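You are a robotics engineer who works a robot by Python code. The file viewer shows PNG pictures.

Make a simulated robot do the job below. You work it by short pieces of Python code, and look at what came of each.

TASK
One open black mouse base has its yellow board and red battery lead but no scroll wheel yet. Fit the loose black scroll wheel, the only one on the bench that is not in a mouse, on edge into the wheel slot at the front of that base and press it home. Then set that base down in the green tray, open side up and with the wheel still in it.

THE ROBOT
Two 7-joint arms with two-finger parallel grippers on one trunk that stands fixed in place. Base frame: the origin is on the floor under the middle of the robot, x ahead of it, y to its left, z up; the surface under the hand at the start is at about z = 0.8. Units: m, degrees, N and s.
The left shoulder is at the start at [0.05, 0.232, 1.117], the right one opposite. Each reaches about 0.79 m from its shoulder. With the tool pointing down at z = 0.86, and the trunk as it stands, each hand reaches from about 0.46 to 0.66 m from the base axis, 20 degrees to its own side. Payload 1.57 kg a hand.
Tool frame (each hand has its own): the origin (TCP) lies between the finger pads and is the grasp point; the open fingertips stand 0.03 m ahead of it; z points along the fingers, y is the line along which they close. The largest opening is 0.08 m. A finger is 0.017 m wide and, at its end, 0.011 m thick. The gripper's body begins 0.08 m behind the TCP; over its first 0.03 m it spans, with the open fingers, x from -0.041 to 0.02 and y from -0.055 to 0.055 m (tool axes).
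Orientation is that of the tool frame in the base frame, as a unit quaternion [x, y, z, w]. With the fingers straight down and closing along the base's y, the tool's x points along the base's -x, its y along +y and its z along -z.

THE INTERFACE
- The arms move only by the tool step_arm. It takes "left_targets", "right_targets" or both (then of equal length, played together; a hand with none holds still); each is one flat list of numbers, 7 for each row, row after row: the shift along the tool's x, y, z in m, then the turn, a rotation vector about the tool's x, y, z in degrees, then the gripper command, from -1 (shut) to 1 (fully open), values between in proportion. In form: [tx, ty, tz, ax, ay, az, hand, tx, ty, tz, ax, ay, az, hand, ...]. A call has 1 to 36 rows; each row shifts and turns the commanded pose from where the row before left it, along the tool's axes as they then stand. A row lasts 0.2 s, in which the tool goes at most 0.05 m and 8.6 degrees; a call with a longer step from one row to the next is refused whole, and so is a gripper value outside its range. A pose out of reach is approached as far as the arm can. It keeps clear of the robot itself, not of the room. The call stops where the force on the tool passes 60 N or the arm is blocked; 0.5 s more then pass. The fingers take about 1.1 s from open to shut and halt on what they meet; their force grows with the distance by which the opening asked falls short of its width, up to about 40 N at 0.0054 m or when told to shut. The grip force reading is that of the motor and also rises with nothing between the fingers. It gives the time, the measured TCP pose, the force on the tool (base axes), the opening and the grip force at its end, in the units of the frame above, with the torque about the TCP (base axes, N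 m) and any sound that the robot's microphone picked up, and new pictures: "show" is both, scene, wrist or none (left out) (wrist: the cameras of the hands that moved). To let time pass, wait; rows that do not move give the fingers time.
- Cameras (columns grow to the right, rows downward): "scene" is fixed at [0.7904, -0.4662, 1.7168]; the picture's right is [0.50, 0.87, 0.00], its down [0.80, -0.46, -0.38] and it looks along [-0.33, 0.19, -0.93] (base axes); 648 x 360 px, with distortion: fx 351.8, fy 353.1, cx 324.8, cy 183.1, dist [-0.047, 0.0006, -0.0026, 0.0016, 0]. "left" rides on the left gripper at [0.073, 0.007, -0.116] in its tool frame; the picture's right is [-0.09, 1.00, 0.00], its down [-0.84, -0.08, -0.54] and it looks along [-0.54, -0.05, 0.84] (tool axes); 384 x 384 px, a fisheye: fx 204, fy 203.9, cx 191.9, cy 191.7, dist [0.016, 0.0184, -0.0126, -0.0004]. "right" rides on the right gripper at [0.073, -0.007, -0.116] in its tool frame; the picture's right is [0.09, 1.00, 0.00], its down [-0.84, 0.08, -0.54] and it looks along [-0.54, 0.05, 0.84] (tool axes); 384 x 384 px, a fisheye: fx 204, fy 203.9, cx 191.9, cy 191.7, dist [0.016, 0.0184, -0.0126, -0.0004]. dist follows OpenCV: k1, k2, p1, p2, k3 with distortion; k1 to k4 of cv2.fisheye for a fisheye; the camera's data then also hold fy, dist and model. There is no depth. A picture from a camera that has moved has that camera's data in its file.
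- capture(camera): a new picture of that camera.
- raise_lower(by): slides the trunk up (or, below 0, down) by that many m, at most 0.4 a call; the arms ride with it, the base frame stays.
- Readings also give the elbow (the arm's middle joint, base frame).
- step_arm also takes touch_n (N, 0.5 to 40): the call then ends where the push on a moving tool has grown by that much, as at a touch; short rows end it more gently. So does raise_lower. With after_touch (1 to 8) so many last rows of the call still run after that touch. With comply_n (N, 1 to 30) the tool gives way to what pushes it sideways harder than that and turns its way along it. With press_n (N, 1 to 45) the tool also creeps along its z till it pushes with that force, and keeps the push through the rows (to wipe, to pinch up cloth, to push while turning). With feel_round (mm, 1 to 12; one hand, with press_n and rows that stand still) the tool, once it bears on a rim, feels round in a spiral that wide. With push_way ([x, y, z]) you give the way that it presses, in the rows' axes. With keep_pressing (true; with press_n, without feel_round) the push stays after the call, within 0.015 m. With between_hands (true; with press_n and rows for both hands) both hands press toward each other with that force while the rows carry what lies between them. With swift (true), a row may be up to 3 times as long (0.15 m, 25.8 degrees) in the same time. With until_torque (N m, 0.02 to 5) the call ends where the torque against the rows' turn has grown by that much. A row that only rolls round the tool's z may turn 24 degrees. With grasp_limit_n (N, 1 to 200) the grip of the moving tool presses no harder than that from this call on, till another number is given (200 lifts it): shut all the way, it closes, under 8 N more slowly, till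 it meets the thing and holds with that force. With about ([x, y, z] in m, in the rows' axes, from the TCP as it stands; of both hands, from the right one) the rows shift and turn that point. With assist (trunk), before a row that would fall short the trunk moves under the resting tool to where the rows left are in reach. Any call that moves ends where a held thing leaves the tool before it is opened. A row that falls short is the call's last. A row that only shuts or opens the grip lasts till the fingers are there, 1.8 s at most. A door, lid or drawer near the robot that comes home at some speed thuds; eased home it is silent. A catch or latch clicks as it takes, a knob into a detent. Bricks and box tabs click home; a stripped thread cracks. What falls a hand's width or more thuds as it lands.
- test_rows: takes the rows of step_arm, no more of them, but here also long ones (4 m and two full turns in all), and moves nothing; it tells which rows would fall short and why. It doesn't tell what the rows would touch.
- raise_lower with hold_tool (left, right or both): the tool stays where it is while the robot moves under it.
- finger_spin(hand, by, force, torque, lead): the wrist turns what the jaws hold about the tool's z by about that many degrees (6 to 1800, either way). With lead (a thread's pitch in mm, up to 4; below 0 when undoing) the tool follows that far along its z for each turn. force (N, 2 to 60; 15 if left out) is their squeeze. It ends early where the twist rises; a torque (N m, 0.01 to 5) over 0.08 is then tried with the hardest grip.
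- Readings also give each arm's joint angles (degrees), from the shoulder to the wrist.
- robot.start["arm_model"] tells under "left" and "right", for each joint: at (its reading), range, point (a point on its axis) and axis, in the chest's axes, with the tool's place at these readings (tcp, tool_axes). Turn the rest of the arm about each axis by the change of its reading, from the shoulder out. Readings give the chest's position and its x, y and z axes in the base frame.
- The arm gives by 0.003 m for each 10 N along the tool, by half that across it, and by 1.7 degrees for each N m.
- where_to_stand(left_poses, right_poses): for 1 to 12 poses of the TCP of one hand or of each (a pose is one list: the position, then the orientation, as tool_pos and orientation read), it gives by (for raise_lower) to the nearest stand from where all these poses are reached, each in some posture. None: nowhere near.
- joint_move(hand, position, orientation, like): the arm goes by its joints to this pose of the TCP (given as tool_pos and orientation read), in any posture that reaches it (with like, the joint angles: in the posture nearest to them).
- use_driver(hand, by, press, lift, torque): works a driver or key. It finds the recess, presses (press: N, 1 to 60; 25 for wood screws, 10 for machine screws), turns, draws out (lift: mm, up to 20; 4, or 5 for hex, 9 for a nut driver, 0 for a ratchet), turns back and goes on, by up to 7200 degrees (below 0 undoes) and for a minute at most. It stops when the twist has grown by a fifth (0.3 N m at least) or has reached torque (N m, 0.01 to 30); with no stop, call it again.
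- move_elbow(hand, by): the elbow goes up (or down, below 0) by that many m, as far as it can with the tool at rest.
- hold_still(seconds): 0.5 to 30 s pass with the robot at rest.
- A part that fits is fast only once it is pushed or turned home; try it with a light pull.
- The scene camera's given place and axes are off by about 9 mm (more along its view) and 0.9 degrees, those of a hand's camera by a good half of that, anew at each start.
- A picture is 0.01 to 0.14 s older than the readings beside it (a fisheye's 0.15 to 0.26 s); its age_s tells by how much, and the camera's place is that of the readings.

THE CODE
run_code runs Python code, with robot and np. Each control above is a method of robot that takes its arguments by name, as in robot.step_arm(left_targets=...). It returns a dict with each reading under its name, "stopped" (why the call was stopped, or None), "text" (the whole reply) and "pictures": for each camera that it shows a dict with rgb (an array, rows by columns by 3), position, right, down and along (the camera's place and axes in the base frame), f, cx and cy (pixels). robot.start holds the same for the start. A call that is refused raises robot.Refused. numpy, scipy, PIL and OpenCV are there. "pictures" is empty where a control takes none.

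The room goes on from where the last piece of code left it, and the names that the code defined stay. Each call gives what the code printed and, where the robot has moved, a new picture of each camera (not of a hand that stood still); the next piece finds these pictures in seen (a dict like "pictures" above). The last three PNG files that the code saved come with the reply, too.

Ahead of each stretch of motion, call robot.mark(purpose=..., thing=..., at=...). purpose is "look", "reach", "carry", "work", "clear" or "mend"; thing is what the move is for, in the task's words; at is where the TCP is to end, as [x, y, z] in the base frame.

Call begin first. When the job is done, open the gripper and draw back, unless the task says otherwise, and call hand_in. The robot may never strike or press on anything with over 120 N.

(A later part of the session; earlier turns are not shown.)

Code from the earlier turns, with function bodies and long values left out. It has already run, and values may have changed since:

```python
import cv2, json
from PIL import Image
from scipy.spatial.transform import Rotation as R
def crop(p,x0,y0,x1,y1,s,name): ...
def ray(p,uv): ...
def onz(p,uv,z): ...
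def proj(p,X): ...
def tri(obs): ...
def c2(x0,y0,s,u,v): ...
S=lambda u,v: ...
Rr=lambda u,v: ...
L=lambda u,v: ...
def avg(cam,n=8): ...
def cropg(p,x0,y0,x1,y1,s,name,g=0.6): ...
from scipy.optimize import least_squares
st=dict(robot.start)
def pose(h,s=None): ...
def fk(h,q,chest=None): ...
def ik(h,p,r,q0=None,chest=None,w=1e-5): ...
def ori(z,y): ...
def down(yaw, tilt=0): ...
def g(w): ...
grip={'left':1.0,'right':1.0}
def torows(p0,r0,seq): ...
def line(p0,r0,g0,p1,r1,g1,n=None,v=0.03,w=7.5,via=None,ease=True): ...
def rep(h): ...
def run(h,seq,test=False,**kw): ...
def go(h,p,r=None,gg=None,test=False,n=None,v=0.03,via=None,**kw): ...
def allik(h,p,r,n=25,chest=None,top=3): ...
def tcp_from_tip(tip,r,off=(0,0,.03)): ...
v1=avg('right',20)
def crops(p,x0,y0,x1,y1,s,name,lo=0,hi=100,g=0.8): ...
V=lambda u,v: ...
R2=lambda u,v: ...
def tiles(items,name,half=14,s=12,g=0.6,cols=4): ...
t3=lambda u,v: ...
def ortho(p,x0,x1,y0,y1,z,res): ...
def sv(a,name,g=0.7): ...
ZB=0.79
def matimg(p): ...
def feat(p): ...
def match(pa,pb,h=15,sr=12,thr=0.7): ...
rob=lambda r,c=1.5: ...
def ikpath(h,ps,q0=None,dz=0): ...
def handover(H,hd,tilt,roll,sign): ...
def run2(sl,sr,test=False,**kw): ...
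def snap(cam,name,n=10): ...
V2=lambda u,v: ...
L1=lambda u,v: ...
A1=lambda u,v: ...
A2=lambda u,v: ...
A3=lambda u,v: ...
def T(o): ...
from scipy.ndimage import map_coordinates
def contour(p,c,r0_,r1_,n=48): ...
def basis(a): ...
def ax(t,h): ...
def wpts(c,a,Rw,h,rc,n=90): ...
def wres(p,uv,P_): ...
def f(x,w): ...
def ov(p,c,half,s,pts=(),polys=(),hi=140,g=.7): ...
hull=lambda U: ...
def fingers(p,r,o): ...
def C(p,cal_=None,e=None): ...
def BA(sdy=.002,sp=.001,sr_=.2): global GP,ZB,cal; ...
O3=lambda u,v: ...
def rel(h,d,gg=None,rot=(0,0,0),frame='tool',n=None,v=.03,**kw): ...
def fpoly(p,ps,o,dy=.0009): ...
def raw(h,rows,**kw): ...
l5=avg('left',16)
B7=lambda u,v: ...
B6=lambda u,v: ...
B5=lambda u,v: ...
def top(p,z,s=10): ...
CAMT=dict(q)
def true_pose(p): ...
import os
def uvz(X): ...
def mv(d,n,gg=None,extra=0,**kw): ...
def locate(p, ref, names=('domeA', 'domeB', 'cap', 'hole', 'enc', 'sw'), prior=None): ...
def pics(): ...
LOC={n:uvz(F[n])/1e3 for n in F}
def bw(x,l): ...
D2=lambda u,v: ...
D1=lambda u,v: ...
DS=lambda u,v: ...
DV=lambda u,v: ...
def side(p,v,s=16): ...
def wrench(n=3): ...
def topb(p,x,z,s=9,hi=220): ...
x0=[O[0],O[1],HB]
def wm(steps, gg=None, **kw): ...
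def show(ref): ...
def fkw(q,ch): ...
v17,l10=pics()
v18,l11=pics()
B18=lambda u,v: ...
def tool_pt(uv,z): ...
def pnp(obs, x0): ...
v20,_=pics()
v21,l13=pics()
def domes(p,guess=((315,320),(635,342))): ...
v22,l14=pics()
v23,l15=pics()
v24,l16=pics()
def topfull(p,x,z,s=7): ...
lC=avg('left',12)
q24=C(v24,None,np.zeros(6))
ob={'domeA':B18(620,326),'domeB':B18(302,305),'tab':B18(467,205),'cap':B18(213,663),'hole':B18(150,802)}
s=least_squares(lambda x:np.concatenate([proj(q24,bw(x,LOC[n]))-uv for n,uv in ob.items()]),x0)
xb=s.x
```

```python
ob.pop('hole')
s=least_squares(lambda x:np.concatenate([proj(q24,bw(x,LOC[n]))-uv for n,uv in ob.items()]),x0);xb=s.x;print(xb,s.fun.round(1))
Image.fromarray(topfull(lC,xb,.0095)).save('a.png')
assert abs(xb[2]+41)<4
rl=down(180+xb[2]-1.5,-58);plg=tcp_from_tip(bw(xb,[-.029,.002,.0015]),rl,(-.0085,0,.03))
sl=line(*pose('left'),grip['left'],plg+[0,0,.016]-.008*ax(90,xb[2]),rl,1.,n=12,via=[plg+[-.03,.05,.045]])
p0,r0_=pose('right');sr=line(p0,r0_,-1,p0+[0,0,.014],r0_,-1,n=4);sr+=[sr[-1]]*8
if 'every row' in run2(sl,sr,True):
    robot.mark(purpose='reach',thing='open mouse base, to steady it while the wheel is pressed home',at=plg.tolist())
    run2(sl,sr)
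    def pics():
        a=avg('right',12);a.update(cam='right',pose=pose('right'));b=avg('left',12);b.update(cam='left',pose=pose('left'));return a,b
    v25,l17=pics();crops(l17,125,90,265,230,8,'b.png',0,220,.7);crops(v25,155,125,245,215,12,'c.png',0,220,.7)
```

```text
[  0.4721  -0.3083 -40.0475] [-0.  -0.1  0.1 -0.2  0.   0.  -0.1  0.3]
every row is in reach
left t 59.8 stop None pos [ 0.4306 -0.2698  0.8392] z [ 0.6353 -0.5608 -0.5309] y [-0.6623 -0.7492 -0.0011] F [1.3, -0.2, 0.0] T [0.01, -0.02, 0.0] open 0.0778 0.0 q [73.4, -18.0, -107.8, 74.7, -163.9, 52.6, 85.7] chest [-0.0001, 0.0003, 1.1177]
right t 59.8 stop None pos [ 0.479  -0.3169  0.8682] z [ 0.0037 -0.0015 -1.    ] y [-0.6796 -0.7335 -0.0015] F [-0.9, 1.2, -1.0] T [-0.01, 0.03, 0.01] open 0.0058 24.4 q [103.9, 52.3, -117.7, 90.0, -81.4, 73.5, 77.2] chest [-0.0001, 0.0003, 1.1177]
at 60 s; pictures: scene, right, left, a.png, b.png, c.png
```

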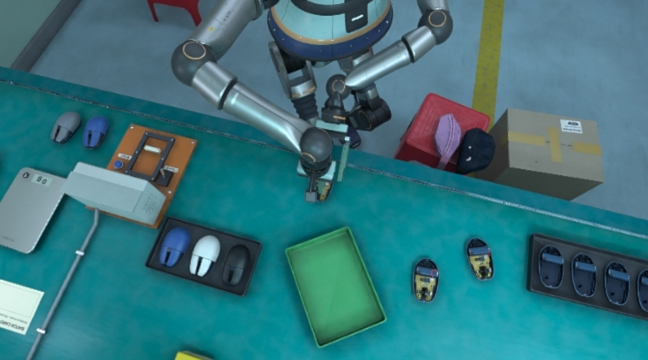

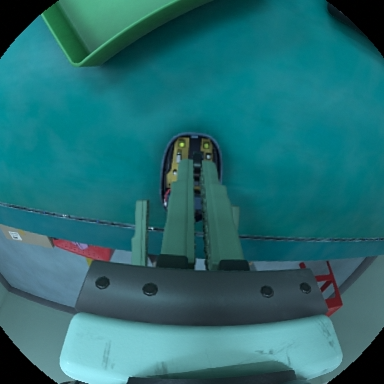

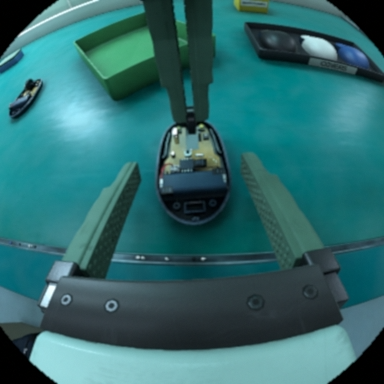

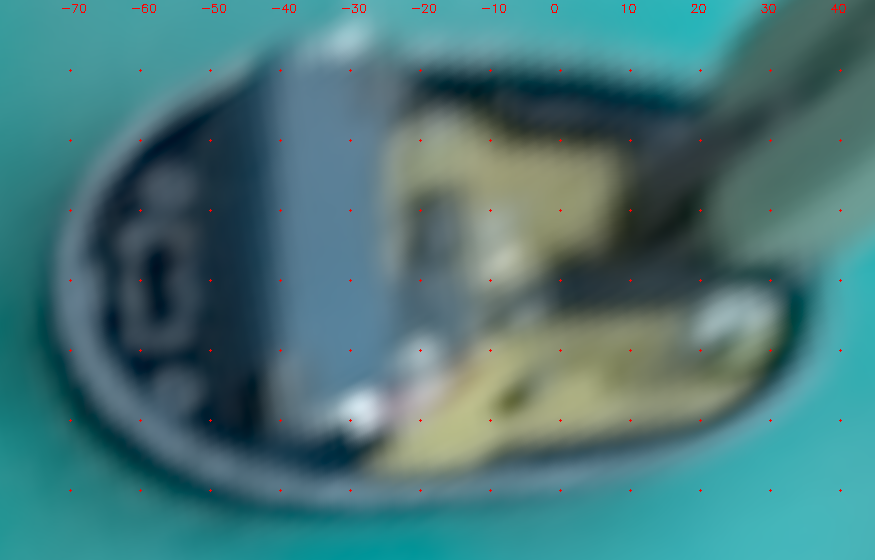

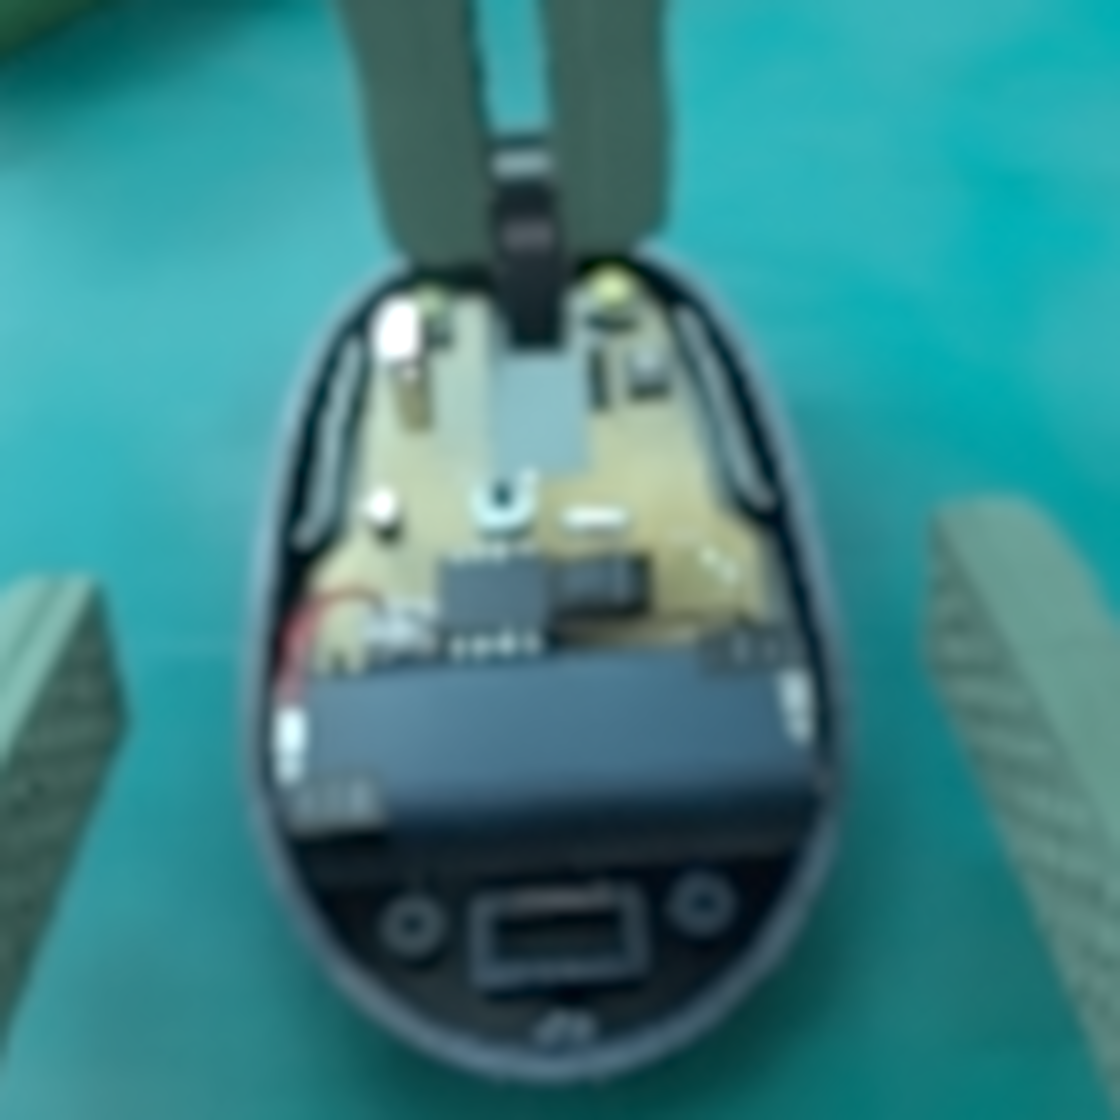

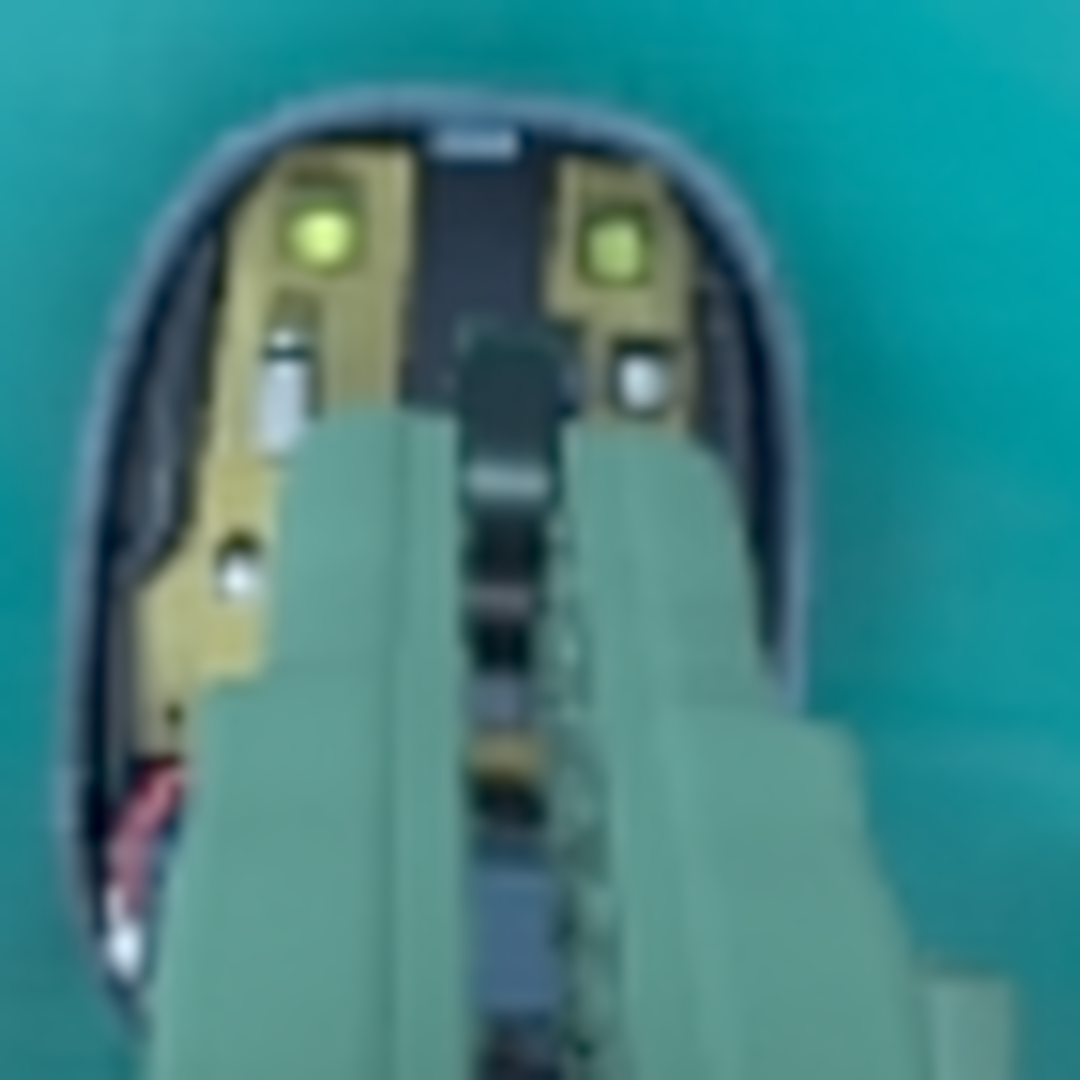

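```python
q=C(l17,None,np.zeros(6));BL=lambda u,v:c2(125,90,8,u,v)
e=onz(q,[BL(243,715),BL(853,680)],ZB+.0095);pl_,rl_=pose('left')
zf=(pl_+rl_.apply([-.0085,0,.03]))[2];fg=onz(q,[BL(131,712),BL(922,650)],zf)
dy=(e.mean(0)-fg.mean(0))@rl_.apply([0,1,0]);print(np.linalg.norm(e[0]-e[1]),np.linalg.norm(fg[0]-fg[1]),dy,zf-ZB)
d=rl_.inv().apply(.008*ax(90,xb[2]-1.5)+[0,0,-.0155])+[0,dy,0]
rows_=[list(d/4)+[0,0,0,g(.075)]]*4
print(robot.test_rows(left_targets=[float(x) for r in rows_ for x in r])['text'])
raw('left',rows_,touch_n=4)
raw('left',[[0]*6+[-1]]*2,grasp_limit_n=18)
v26,l18=pics();crops(l18,125,90,265,230,8,'b.png',0,220,.7);crops(v26,155,125,245,215,12,'c.png',0,220,.7)
```

```text
0.06416218449966 0.08003601944223494 0.001929558522589006 0.017379280239936734
every row is in reach
left t 61.1 stop None pos [ 0.4349 -0.2754  0.8244] z [ 0.6353 -0.5608 -0.5309] y [-0.6623 -0.7492 -0.0011] F [-0.2, 1.1, 0.5] T [0.05, 0.0, -0.01] open 0.0748 0.1 q [73.6, -20.8, -111.7, 69.7, -163.8, 49.3, 89.1] chest [0.0, 0.0003, 1.1177]
["left joints allow a turn about the tool's z of: [270.0, -80.0]"]
left t 62.2 stop None pos [ 0.4349 -0.2755  0.8246] z [ 0.6364 -0.5609 -0.5296] y [-0.662  -0.7495 -0.0017] F [-0.5, 0.0, -0.4] T [0.0, -0.01, 0.02] open 0.0631 15.2 q [73.6, -20.8, -111.7, 69.7, -163.8, 49.3, 89.1] chest [-0.0001, 0.0003, 1.1177]
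["left joints allow a turn about the tool's z of: [270.0, -80.0]"]
at 62 s; pictures: scene, left, b.png, c.png
```

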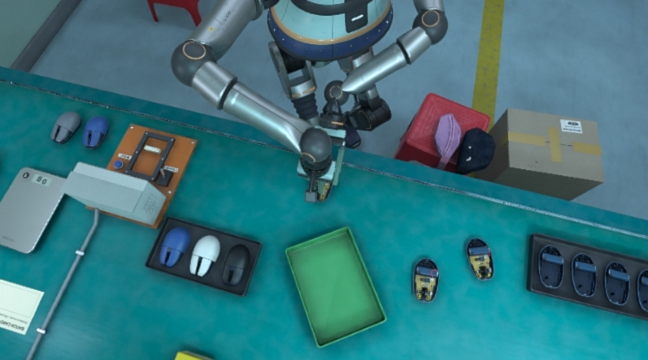

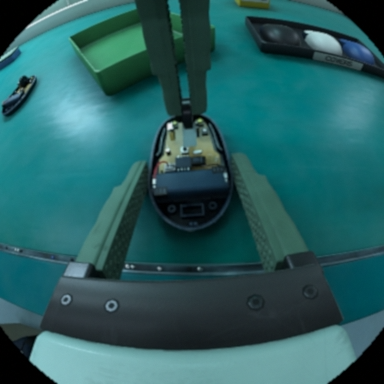

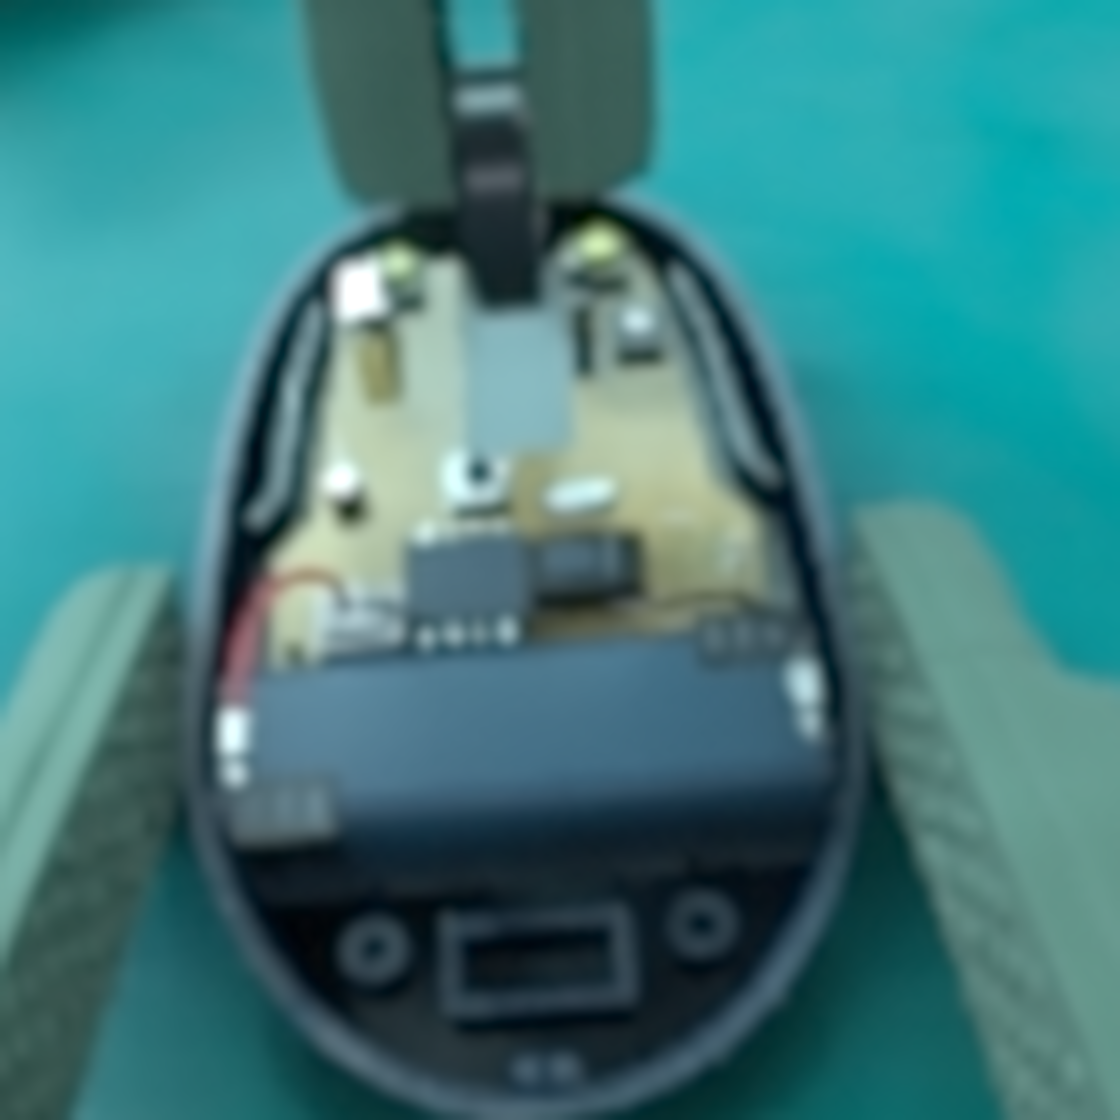

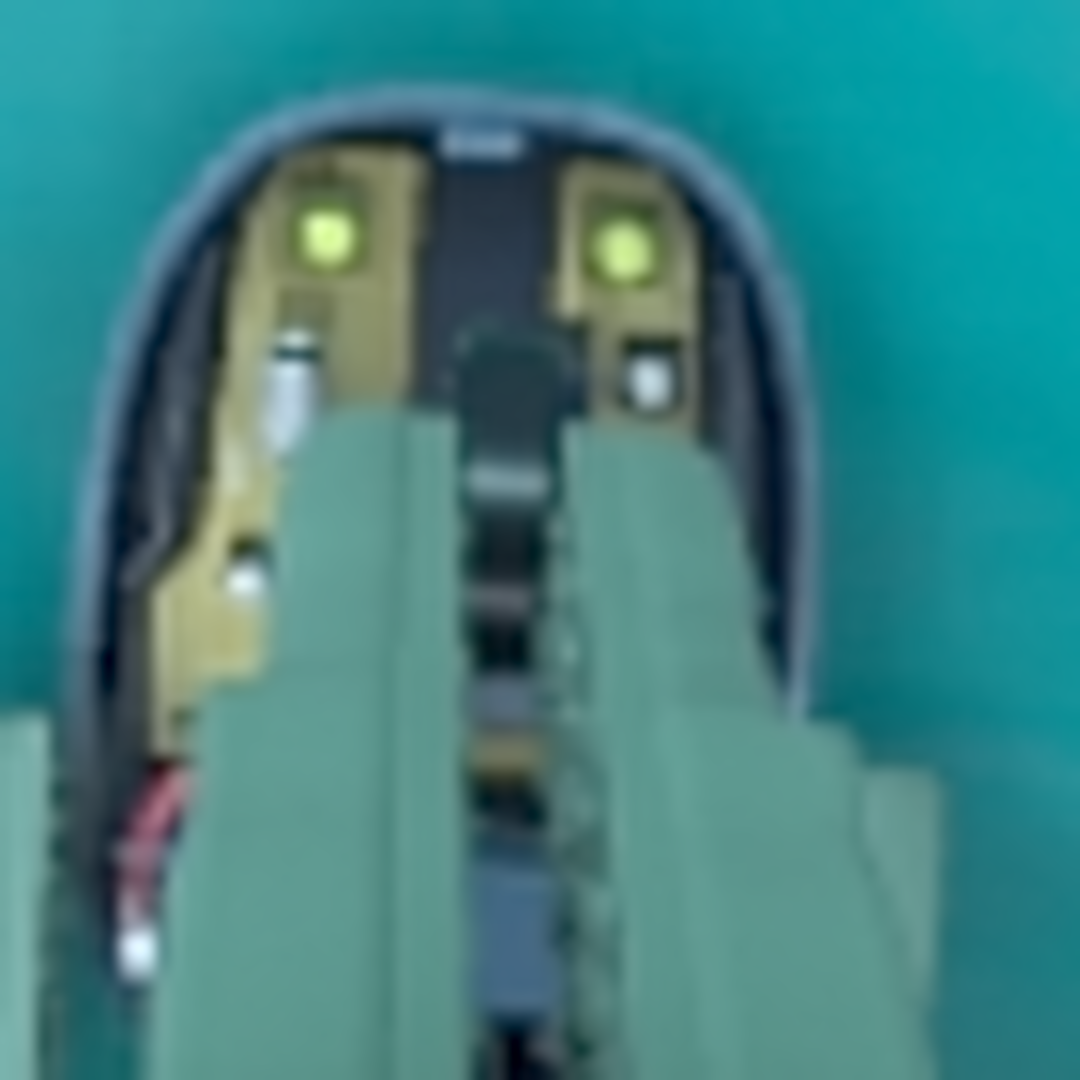

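```python
def feats(p,x,names=('domeA','domeB','tab','cap')):
    a=np.asarray(p['rgb'],float);Y,X=np.mgrid[0:384,0:384];out={}
    for n in names:
        u,v=proj(CAMT,x[1].apply(LOC[n])+x[0])
        I={'domeA':a[...,1],'domeB':a[...,1],'tab':a[...,2],'cap':a[...,2]}[n]
        for it in range(5):
            m=(np.hypot(X-u,Y-v)<3.6) if n!='tab' else ((abs(X-u)<5.5)&(abs(Y-v)<2))
            lo=np.percentile(I[m],40);w=m*np.clip(I-lo,0,None);u,v=(w*X).sum()/w.sum(),(w*Y).sum()/w.sum()
        out[n]=(u,v)
    return out
def relpose(p,zw):
    Rb0=down(xb[2]-2.7+180).inv()*R.from_euler('z',xb[2],degrees=True);t0=np.array([0,.0006,.036])-Rb0.apply([.0118,-.0023,zw/1e3])
    o=feats(p,(t0,Rb0));tb,Rb,s=pnp(o,(t0,Rb0));print('wheel uvz',(1e3*Rb.inv().apply(np.array([0,.0006,.036])-tb)).round(2),'yaw',np.degrees(s.x[5]).round(1),'res',abs(s.fun).max().round(1))
for p,z in ((v20,14.8),(v22,14.5),(v23,14.5),(v24,19.3),(v25,33.3),(v26,33.3)): relpose(p,z)
robot.mark(purpose='work',thing='scroll wheel, pressed home in the wheel slot',at=(pose('right')[0]-[0,0,.019]).tolist())
raw('right',[[0,0,.013/3,0,0,0,-1]]*3)
def look(z):
    a,b=pics();relpose(a,z)
    Image.fromarray(np.hstack([ov(a,(194,162),30,12,hi=200),ov(b,(188,130),30,12,hi=230)])).save('a.png');return a,b
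v27,l19=look(20.3)
```

```text
wheel uvz [11.4  -2.69 14.68] yaw -0.8 res 1.6
wheel uvz [11.24 -3.13 13.  ] yaw -2.5 res 2.1
wheel uvz [10.73 -1.49 11.06] yaw 2.3 res 5.6
wheel uvz [11.92 -3.24 18.36] yaw 0.2 res 1.6
wheel uvz [11.84 -2.08 32.92] yaw 1.4 res 1.1
wheel uvz [11.69 -1.63 32.5 ] yaw 1.4 res 1.2
right t 63.1 stop None pos [ 0.4787 -0.3177  0.8553] z [ 0.0037 -0.0015 -1.    ] y [-0.6796 -0.7335 -0.0015] F [0.5, 0.1, 1.3] T [-0.03, -0.01, -0.05] open 0.0058 24.4 q [102.4, 52.0, -118.0, 89.4, -82.1, 72.1, 77.1] chest [-0.0002, 0.0003, 1.1178]
["right joints allow a turn about the tool's z of: [90.0, -250.0]"]
wheel uvz [10.66 -1.72 21.12] yaw 1.6 res 1.2
at 63 s; pictures: scene, right, a.png
```

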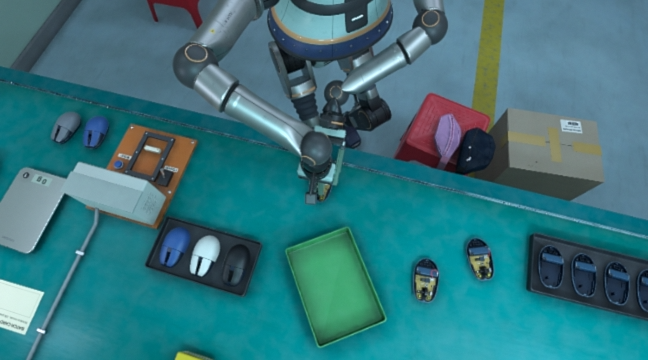

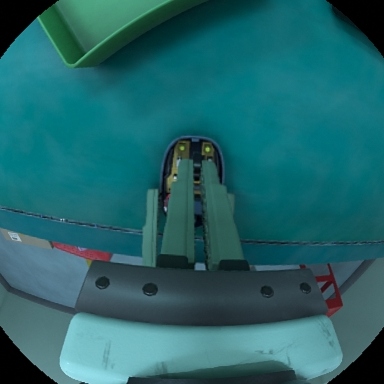

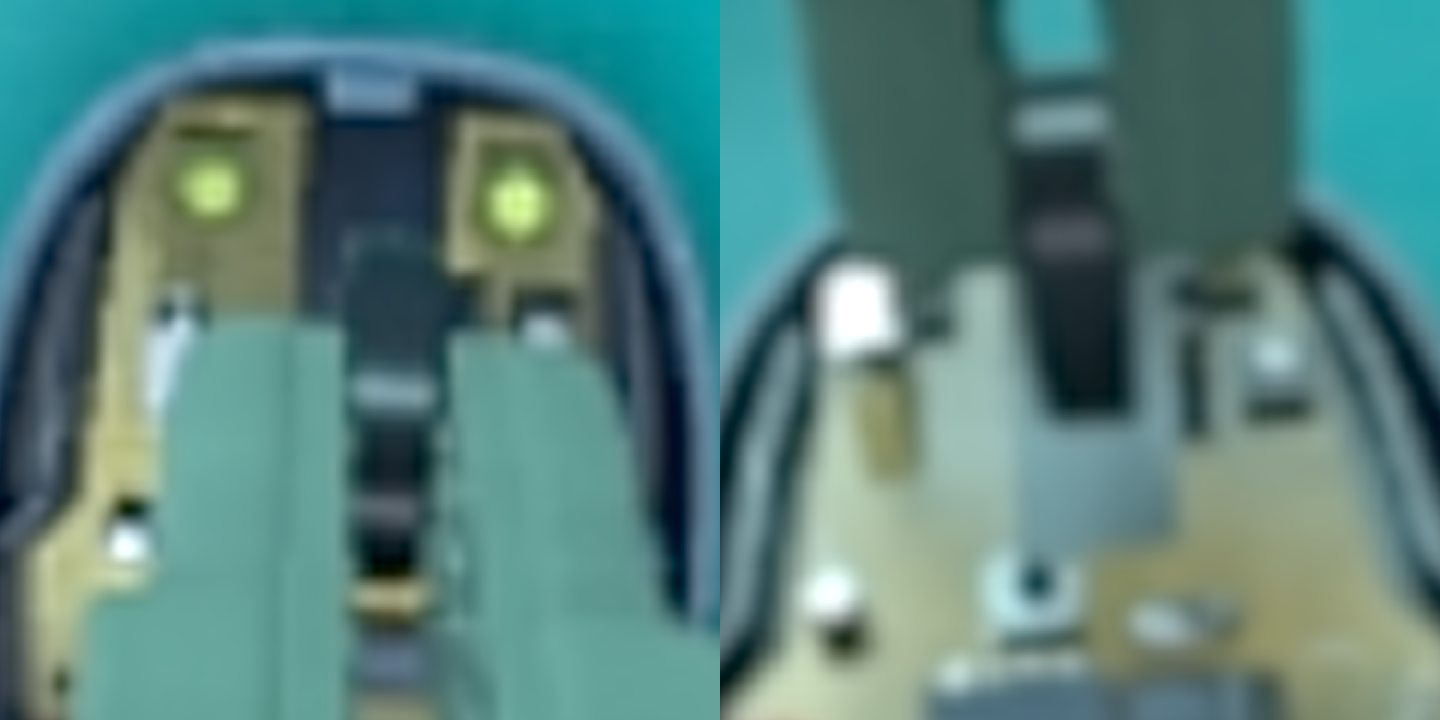

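```python
def prof(p,x,u0,u1,z,ch=None):
    vs=np.arange(-20,20,.05)/1e3;out=0
    for u in np.linspace(u0,u1,7):
        uv=proj(C(p,None,np.zeros(6)),bw(x,np.stack([np.full(vs.size,u/1e3),vs,np.full(vs.size,z/1e3)],1)))
        a=np.asarray(p['rgb'],float)@(ch if ch is not None else [.3,.59,.11]);out=out+map_coordinates(a,[uv[:,1],uv[:,0]],order=3)/7
    return vs*1e3,out
def edge(pr,lo,hi,sg):
    v,I=pr;d=np.gradient(I)*sg;m=(v>lo)&(v<hi);return round(float(v[m][d[m].argmax()]),2)
def fitb(p,ob,x=None):
    q=C(p,None,np.zeros(6));s=least_squares(lambda x:np.concatenate([proj(q,bw(x,LOC[n]))-uv for n,uv in ob.items()]),xb);return s.x
def top2(p,x,z,s=12,hi=200):
    us=np.arange(-8,34,1/s)/1e3;vs=np.arange(-17,18,1/s)/1e3;U,V_=np.meshgrid(us,vs)
    uv=proj(C(p,None,np.zeros(6)),bw(x,np.stack([U.ravel(),V_.ravel(),np.full(U.size,z/1e3)],1))).astype(np.float32).reshape(*U.shape,2)
    a=cv2.remap(np.asarray(p['rgb'],np.float32),uv[...,0],uv[...,1],cv2.INTER_CUBIC);a=(255*(a/hi).clip(0,1)**.6).astype(np.uint8).copy()
    for v in (-10,-5,0,5,10):
        for u in range(-4,33,4): cv2.circle(a,((u+8)*s,(17+v)*s),1,(255,0,0),-1)
    return a
x17=fitb(v17,{'domeA':B7(345,487),'domeB':B7(328,820),'sw':B7(514,438),'hole':B7(1020,381)})
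x18=fitb(v18,{'domeA':B18(622,272),'domeB':B18(318,258),'sw':B18(648,404),'screw':B18(404,598),'tab':B18(474,163)})
LL=lambda u,v:(158+(u-720)/12,100+v/12);RR=lambda u,v:(164+u/12,132+v/12)
x19=fitb(l19,{'sw':LL(1275,357),'screw':LL(1036,578),'cap':LL(830,595),'enc':LL(857,307)})
print(x17,x18,x19)
Image.fromarray(np.vstack([np.hstack([top2(v17,x17,6.3),top2(v18,x18,6.3),top2(l19,x19,6.3)]),np.hstack([top2(v17,x17,14.5),top2(v18,x18,14.5),top2(l19,x19,20.5)])])).save('a.png')
for p,x in ((v17,x17),(v18,x18),(l19,x19)): 
    c=C(p,None,np.zeros(6))['position']-bw(x,[0,0,0]);print('cam uvz',c@ax(90,x[2]),c@ax(90,x[2]+90),c[2])
```

```text
[  0.4674  -0.3112 -41.2716] [  0.4691  -0.3117 -40.3658] [  0.4707  -0.31   -39.2772]
cam uvz 0.010173166223855988 0.011206612074653373 0.20717024249636018
cam uvz 0.08651016341712585 0.004964472608644821 0.18255865010261574
cam uvz -0.10918757769956272 -0.0019876069340466914 0.14231846002463067
at 63 s; pictures: a.png
```

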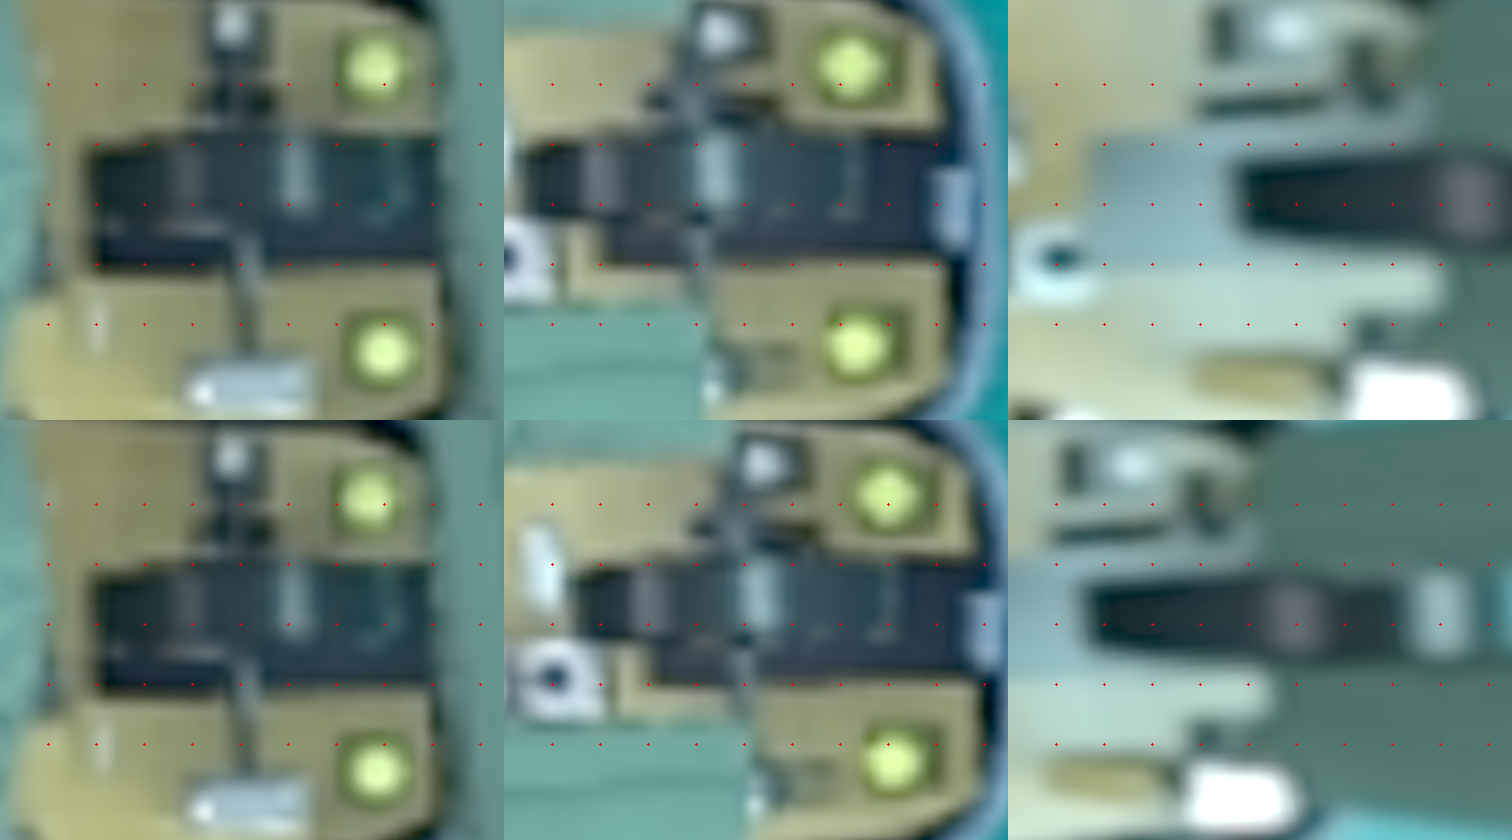

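```python
raw('right',[[.00035,.00085,0,0,0,0,-1]]*2+[[0,0,.001,0,0,0,-1]]*9,touch_n=4)
v28,l20=look(15)
print(st['left_contact_force'],domes(v28),domes(v22),fk('right',st['right_joint angles'])[0],fk('right',[102.3, 51.9, -118.8, 89.3, -82.0, 71.4, 77.1],[0.0005, 0.0009, 1.1165])[0])
```

```text
right t 65.6 stop stopped in row 10 (right hand): the force on the tool changed by as much as was asked; the commanded pose now lies on the row's line, as far along as the tool got pos [ 0.4778 -0.3183  0.8509] z [ 0.0037 -0.0015 -1.    ] y [-0.6796 -0.7335 -0.0015] F [1.0, -0.5, 1.0] T [0.01, -0.02, 0.0] open 0.0058 24.2 q [101.8, 52.3, -118.1, 89.5, -82.5, 71.5, 77.1] chest [-0.0001, 0.0003, 1.1177]
["right joints allow a turn about the tool's z of: [90.0, -250.0]", "stopped in row 10 (right hand): the force on the tool changed by as much as was asked; the commanded pose now lies on the row's line, as far along as the tool got"]
wheel uvz [11.88 -4.03 14.21] yaw 0.0 res 1.7
[0.6, 0.0, -0.2] [178.4  151.68 205.48 153.34] [180.77 151.36 207.47 153.33] [ 0.4777 -0.319   0.8503] [ 0.4785 -0.3179  0.8496]
at 66 s; pictures: scene, right, a.png
```

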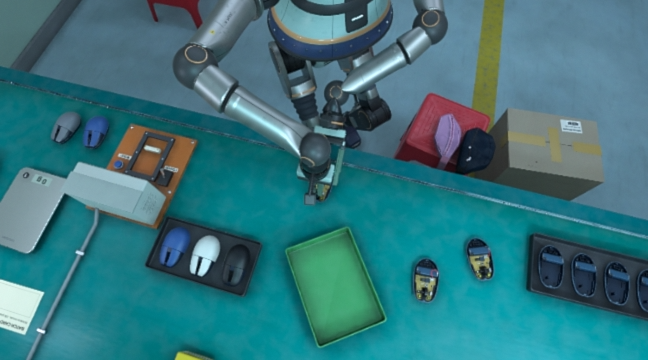

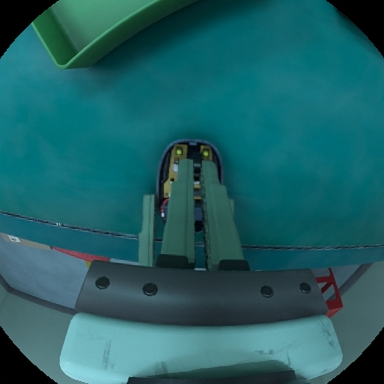

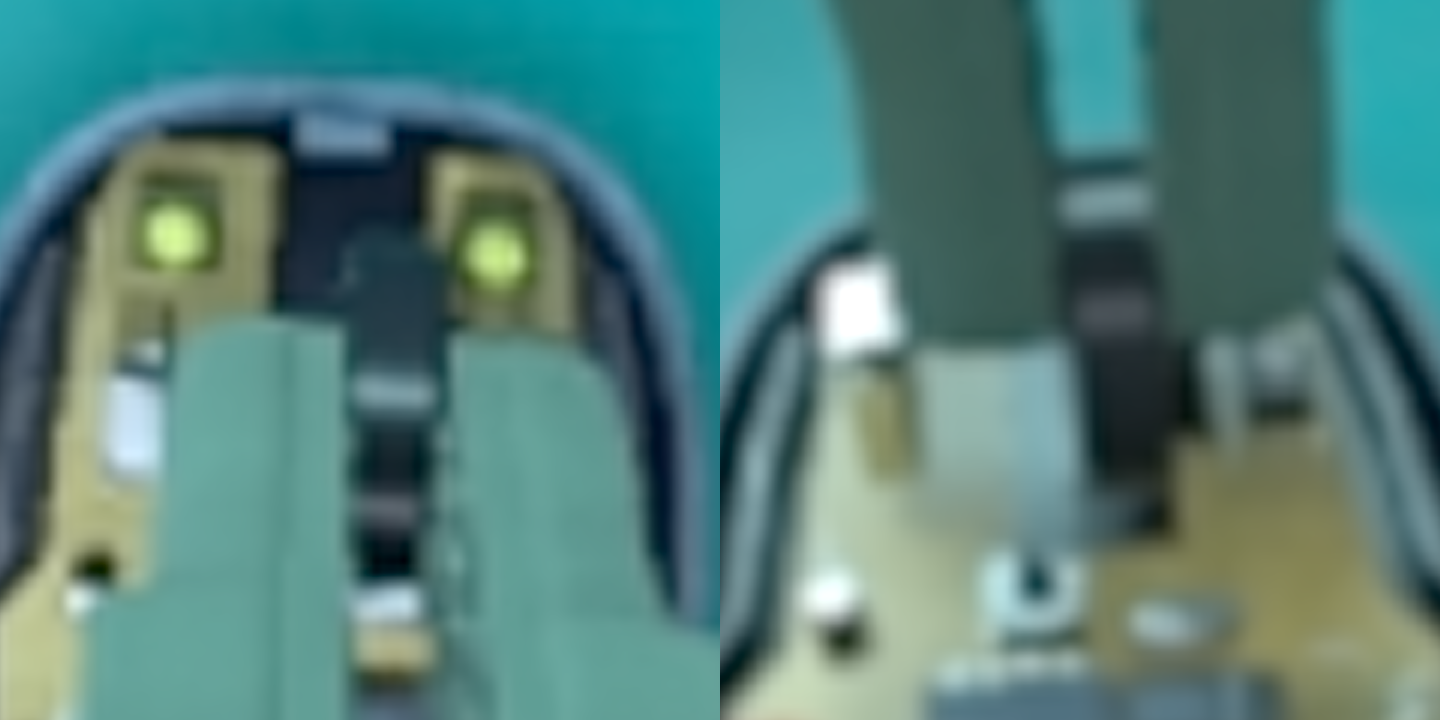

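```python
raw('right',[[0,-.0008,0,0,0,0,-1]]*5+[[0]*6+[-1]]*2);wrench(0)
v29,l21=look(14.5)
print(st['left_contact_force'],domes(v29),domes(v22))
```

```text
right t 67.0 stop None pos [ 0.4802 -0.3154  0.851 ] z [ 0.0015 -0.007  -1.    ] y [-0.6796 -0.7335  0.0041] F [-1.2, -2.2, 3.0] T [-0.06, 0.05, -0.01] open 0.0058 24.5 q [101.6, 51.6, -118.0, 89.0, -82.4, 71.7, 77.3] chest [-0.0003, 0.0003, 1.1178]
["right joints allow a turn about the tool's z of: [90.0, -250.0]"]
[[-1.2, -2.2, 3.0]] [[-0.06, 0.05, -0.01]]
F uvz 0.6439308213115139 -2.4218491070595376 3.0 T about wheel centre 0.01211600730551157 0.019454144236752173 -0.009562289562289562 -> bears at u,v mm -6.484714745584058 4.038669101837191
wheel uvz [10.49 -1.42 10.84] yaw 3.1 res 5.4
[-0.6, -0.2, -0.9] [181.09 151.59 207.94 153.1 ] [180.77 151.36 207.47 153.33]
at 67 s; pictures: scene, a.png
```

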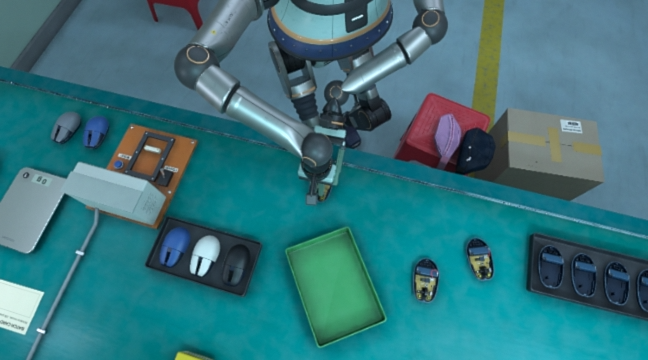

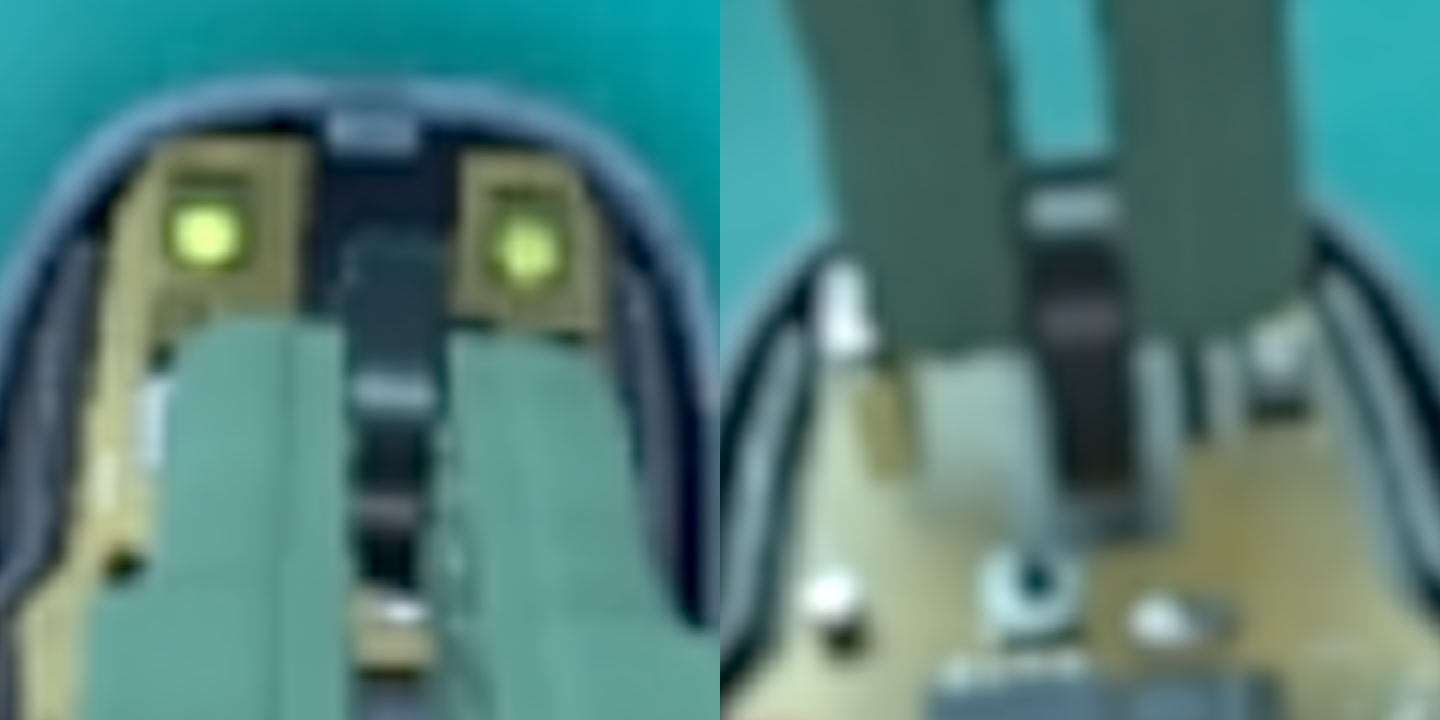

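```python
raw('right',[[0,-.0008,-.0001,0,0,0,-1]]*4+[[0]*6+[-1]]*2);wrench(0)
v30,l22=look(14.5)
print(st['left_contact_force'],domes(v30),domes(v29))
```

```text
right t 68.4 stop None pos [ 0.4816 -0.3154  0.8502] z [-0.0041 -0.0049 -1.    ] y [-0.6796 -0.7335  0.0063] F [-4.9, -2.9, 4.1] T [-0.07, 0.12, 0.01] open 0.0058 23.9 q [101.4, 51.0, -117.8, 88.2, -81.9, 71.9, 76.9] chest [-0.0004, 0.0003, 1.1177]
["right joints allow a turn about the tool's z of: [90.0, -250.0]"]
[[-4.9, -2.9, 4.1]] [[-0.07, 0.12, 0.01]]
F uvz -1.5581061484483234 -5.476523096835029 4.1 T about wheel centre 0.07020602509051478 -0.018727469255600256 0.01044561498245993 -> bears at u,v mm 4.567675428195185 17.123420753784096
wheel uvz [11.25 -1.05 13.23] yaw -1.2 res 2.2
[2.7, 1.4, -0.1] [182.54 151.73 209.24 152.89] [181.09 151.59 207.94 153.1 ]
at 68 s; pictures: scene, a.png
```

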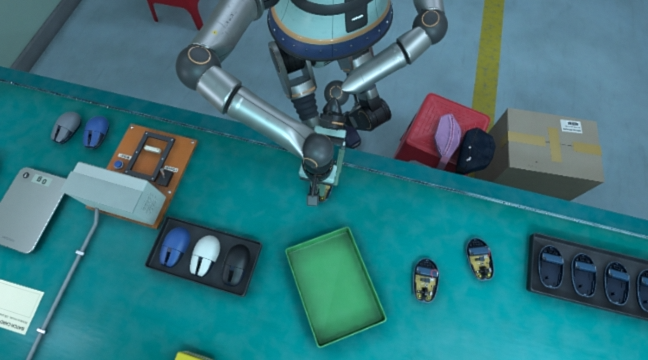

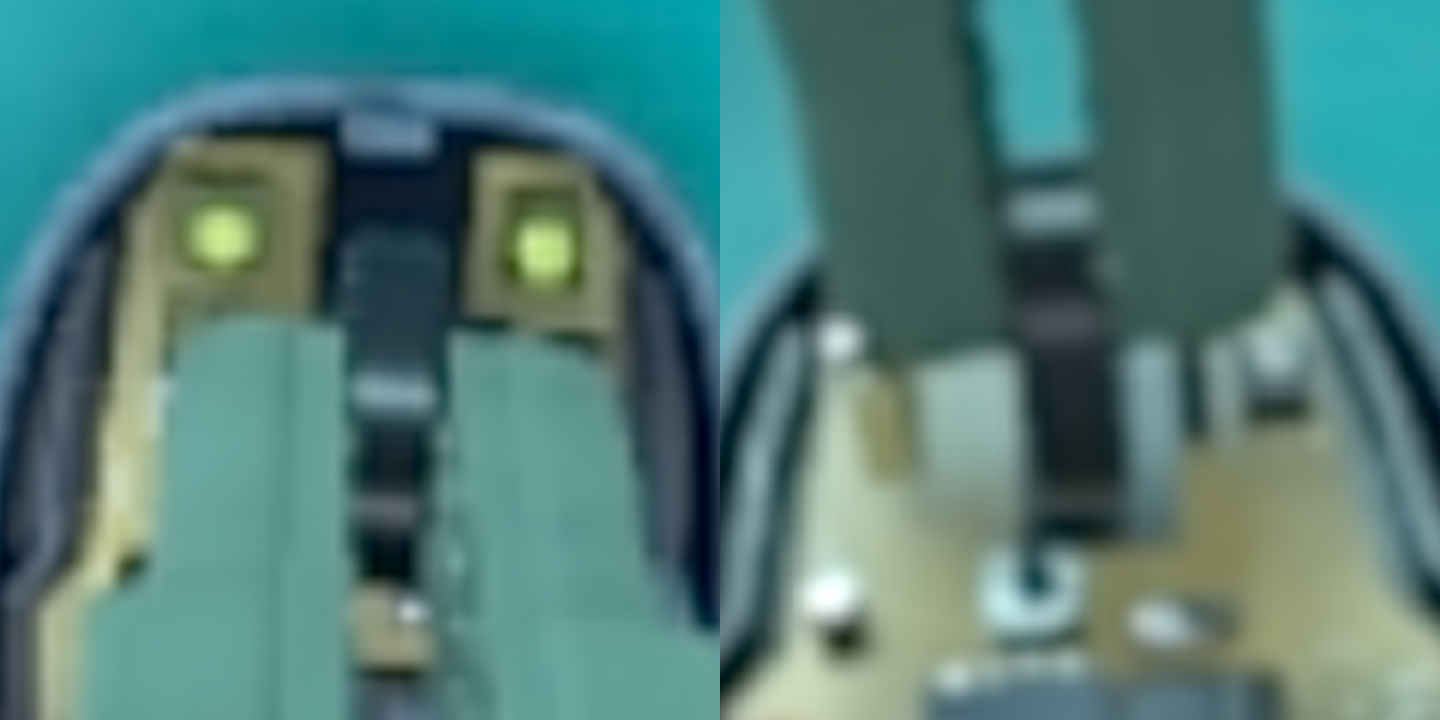

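```python
raw('right',[[0,.0008,0,0,0,0,-1]]*2+[[0,0,.0014,0,0,0,-1]]*4+[[0]*6+[-1]]*2);wrench(0)
v31,l23=look(14.5);os.replace('a.png','b.png');print(st['left_contact_force'],domes(v31))
raw('right',[[0,0,-.002,0,0,0,-1]]*3+[[0,0,-.001,0,0,0,-1]]*3+[[0]*6+[-1]]*2);wrench(0)
v32,l24=look(14.5);print(st['left_contact_force'],domes(v32))
```

```text
right t 70.1 stop None pos [ 0.4815 -0.3153  0.85  ] z [ 0.003  -0.0033 -1.    ] y [-0.6783 -0.7348  0.0004] F [-2.6, -1.4, 12.1] T [-0.08, 0.15, 0.05] open 0.0058 24.6 q [101.2, 51.3, -117.6, 88.5, -82.2, 71.5, 77.0] chest [-0.0008, -0.0004, 1.1178]
["right joints allow a turn about the tool's z of: [90.0, -250.0]"]
[[-2.6, -1.4, 12.1]] [[-0.08, 0.15, 0.05]]
F uvz -0.9222769586606917 -2.8052460162209623 12.1 T about wheel centre -0.05733573371455953 0.021610837797720106 0.050474734754248636 -> bears at u,v mm -1.786019652704141 -4.738490389633019
wheel uvz [11.21 -0.93 13.3 ] yaw -1.3 res 2.7
[2.5, 0.8, 0.2] [182.68 151.68 209.34 152.77]
right t 71.8 stop None pos [ 0.4815 -0.3138  0.8534] z [-0.0007 -0.0019 -1.    ] y [-0.6783 -0.7348  0.0019] F [-0.7, -2.6, -1.3] T [-0.1, 0.08, 0.13] open 0.0059 24.0 q [101.6, 51.4, -117.5, 88.7, -82.1, 72.1, 77.0] chest [0.0, -0.0013, 1.1181]
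["right joints allow a turn about the tool's z of: [90.0, -250.0]", 'heard: pop']
[[-0.7, -2.6, -1.3]] [[-0.1, 0.08, 0.13]]
F uvz 1.2819598370951588 -2.367821567617576 -1.3 T about wheel centre -0.040085716741869934 0.03659063397008762 0.1299781760065969 -> bears at u,v mm 28.14664151545201 30.83516672451533
wheel uvz [11.37 -0.78 14.45] yaw -3.2 res 3.9
[2.1, 1.4, 1.2] [183.5  151.35 210.68 153.44]
at 72 s; pictures: scene, b.png, a.png
```

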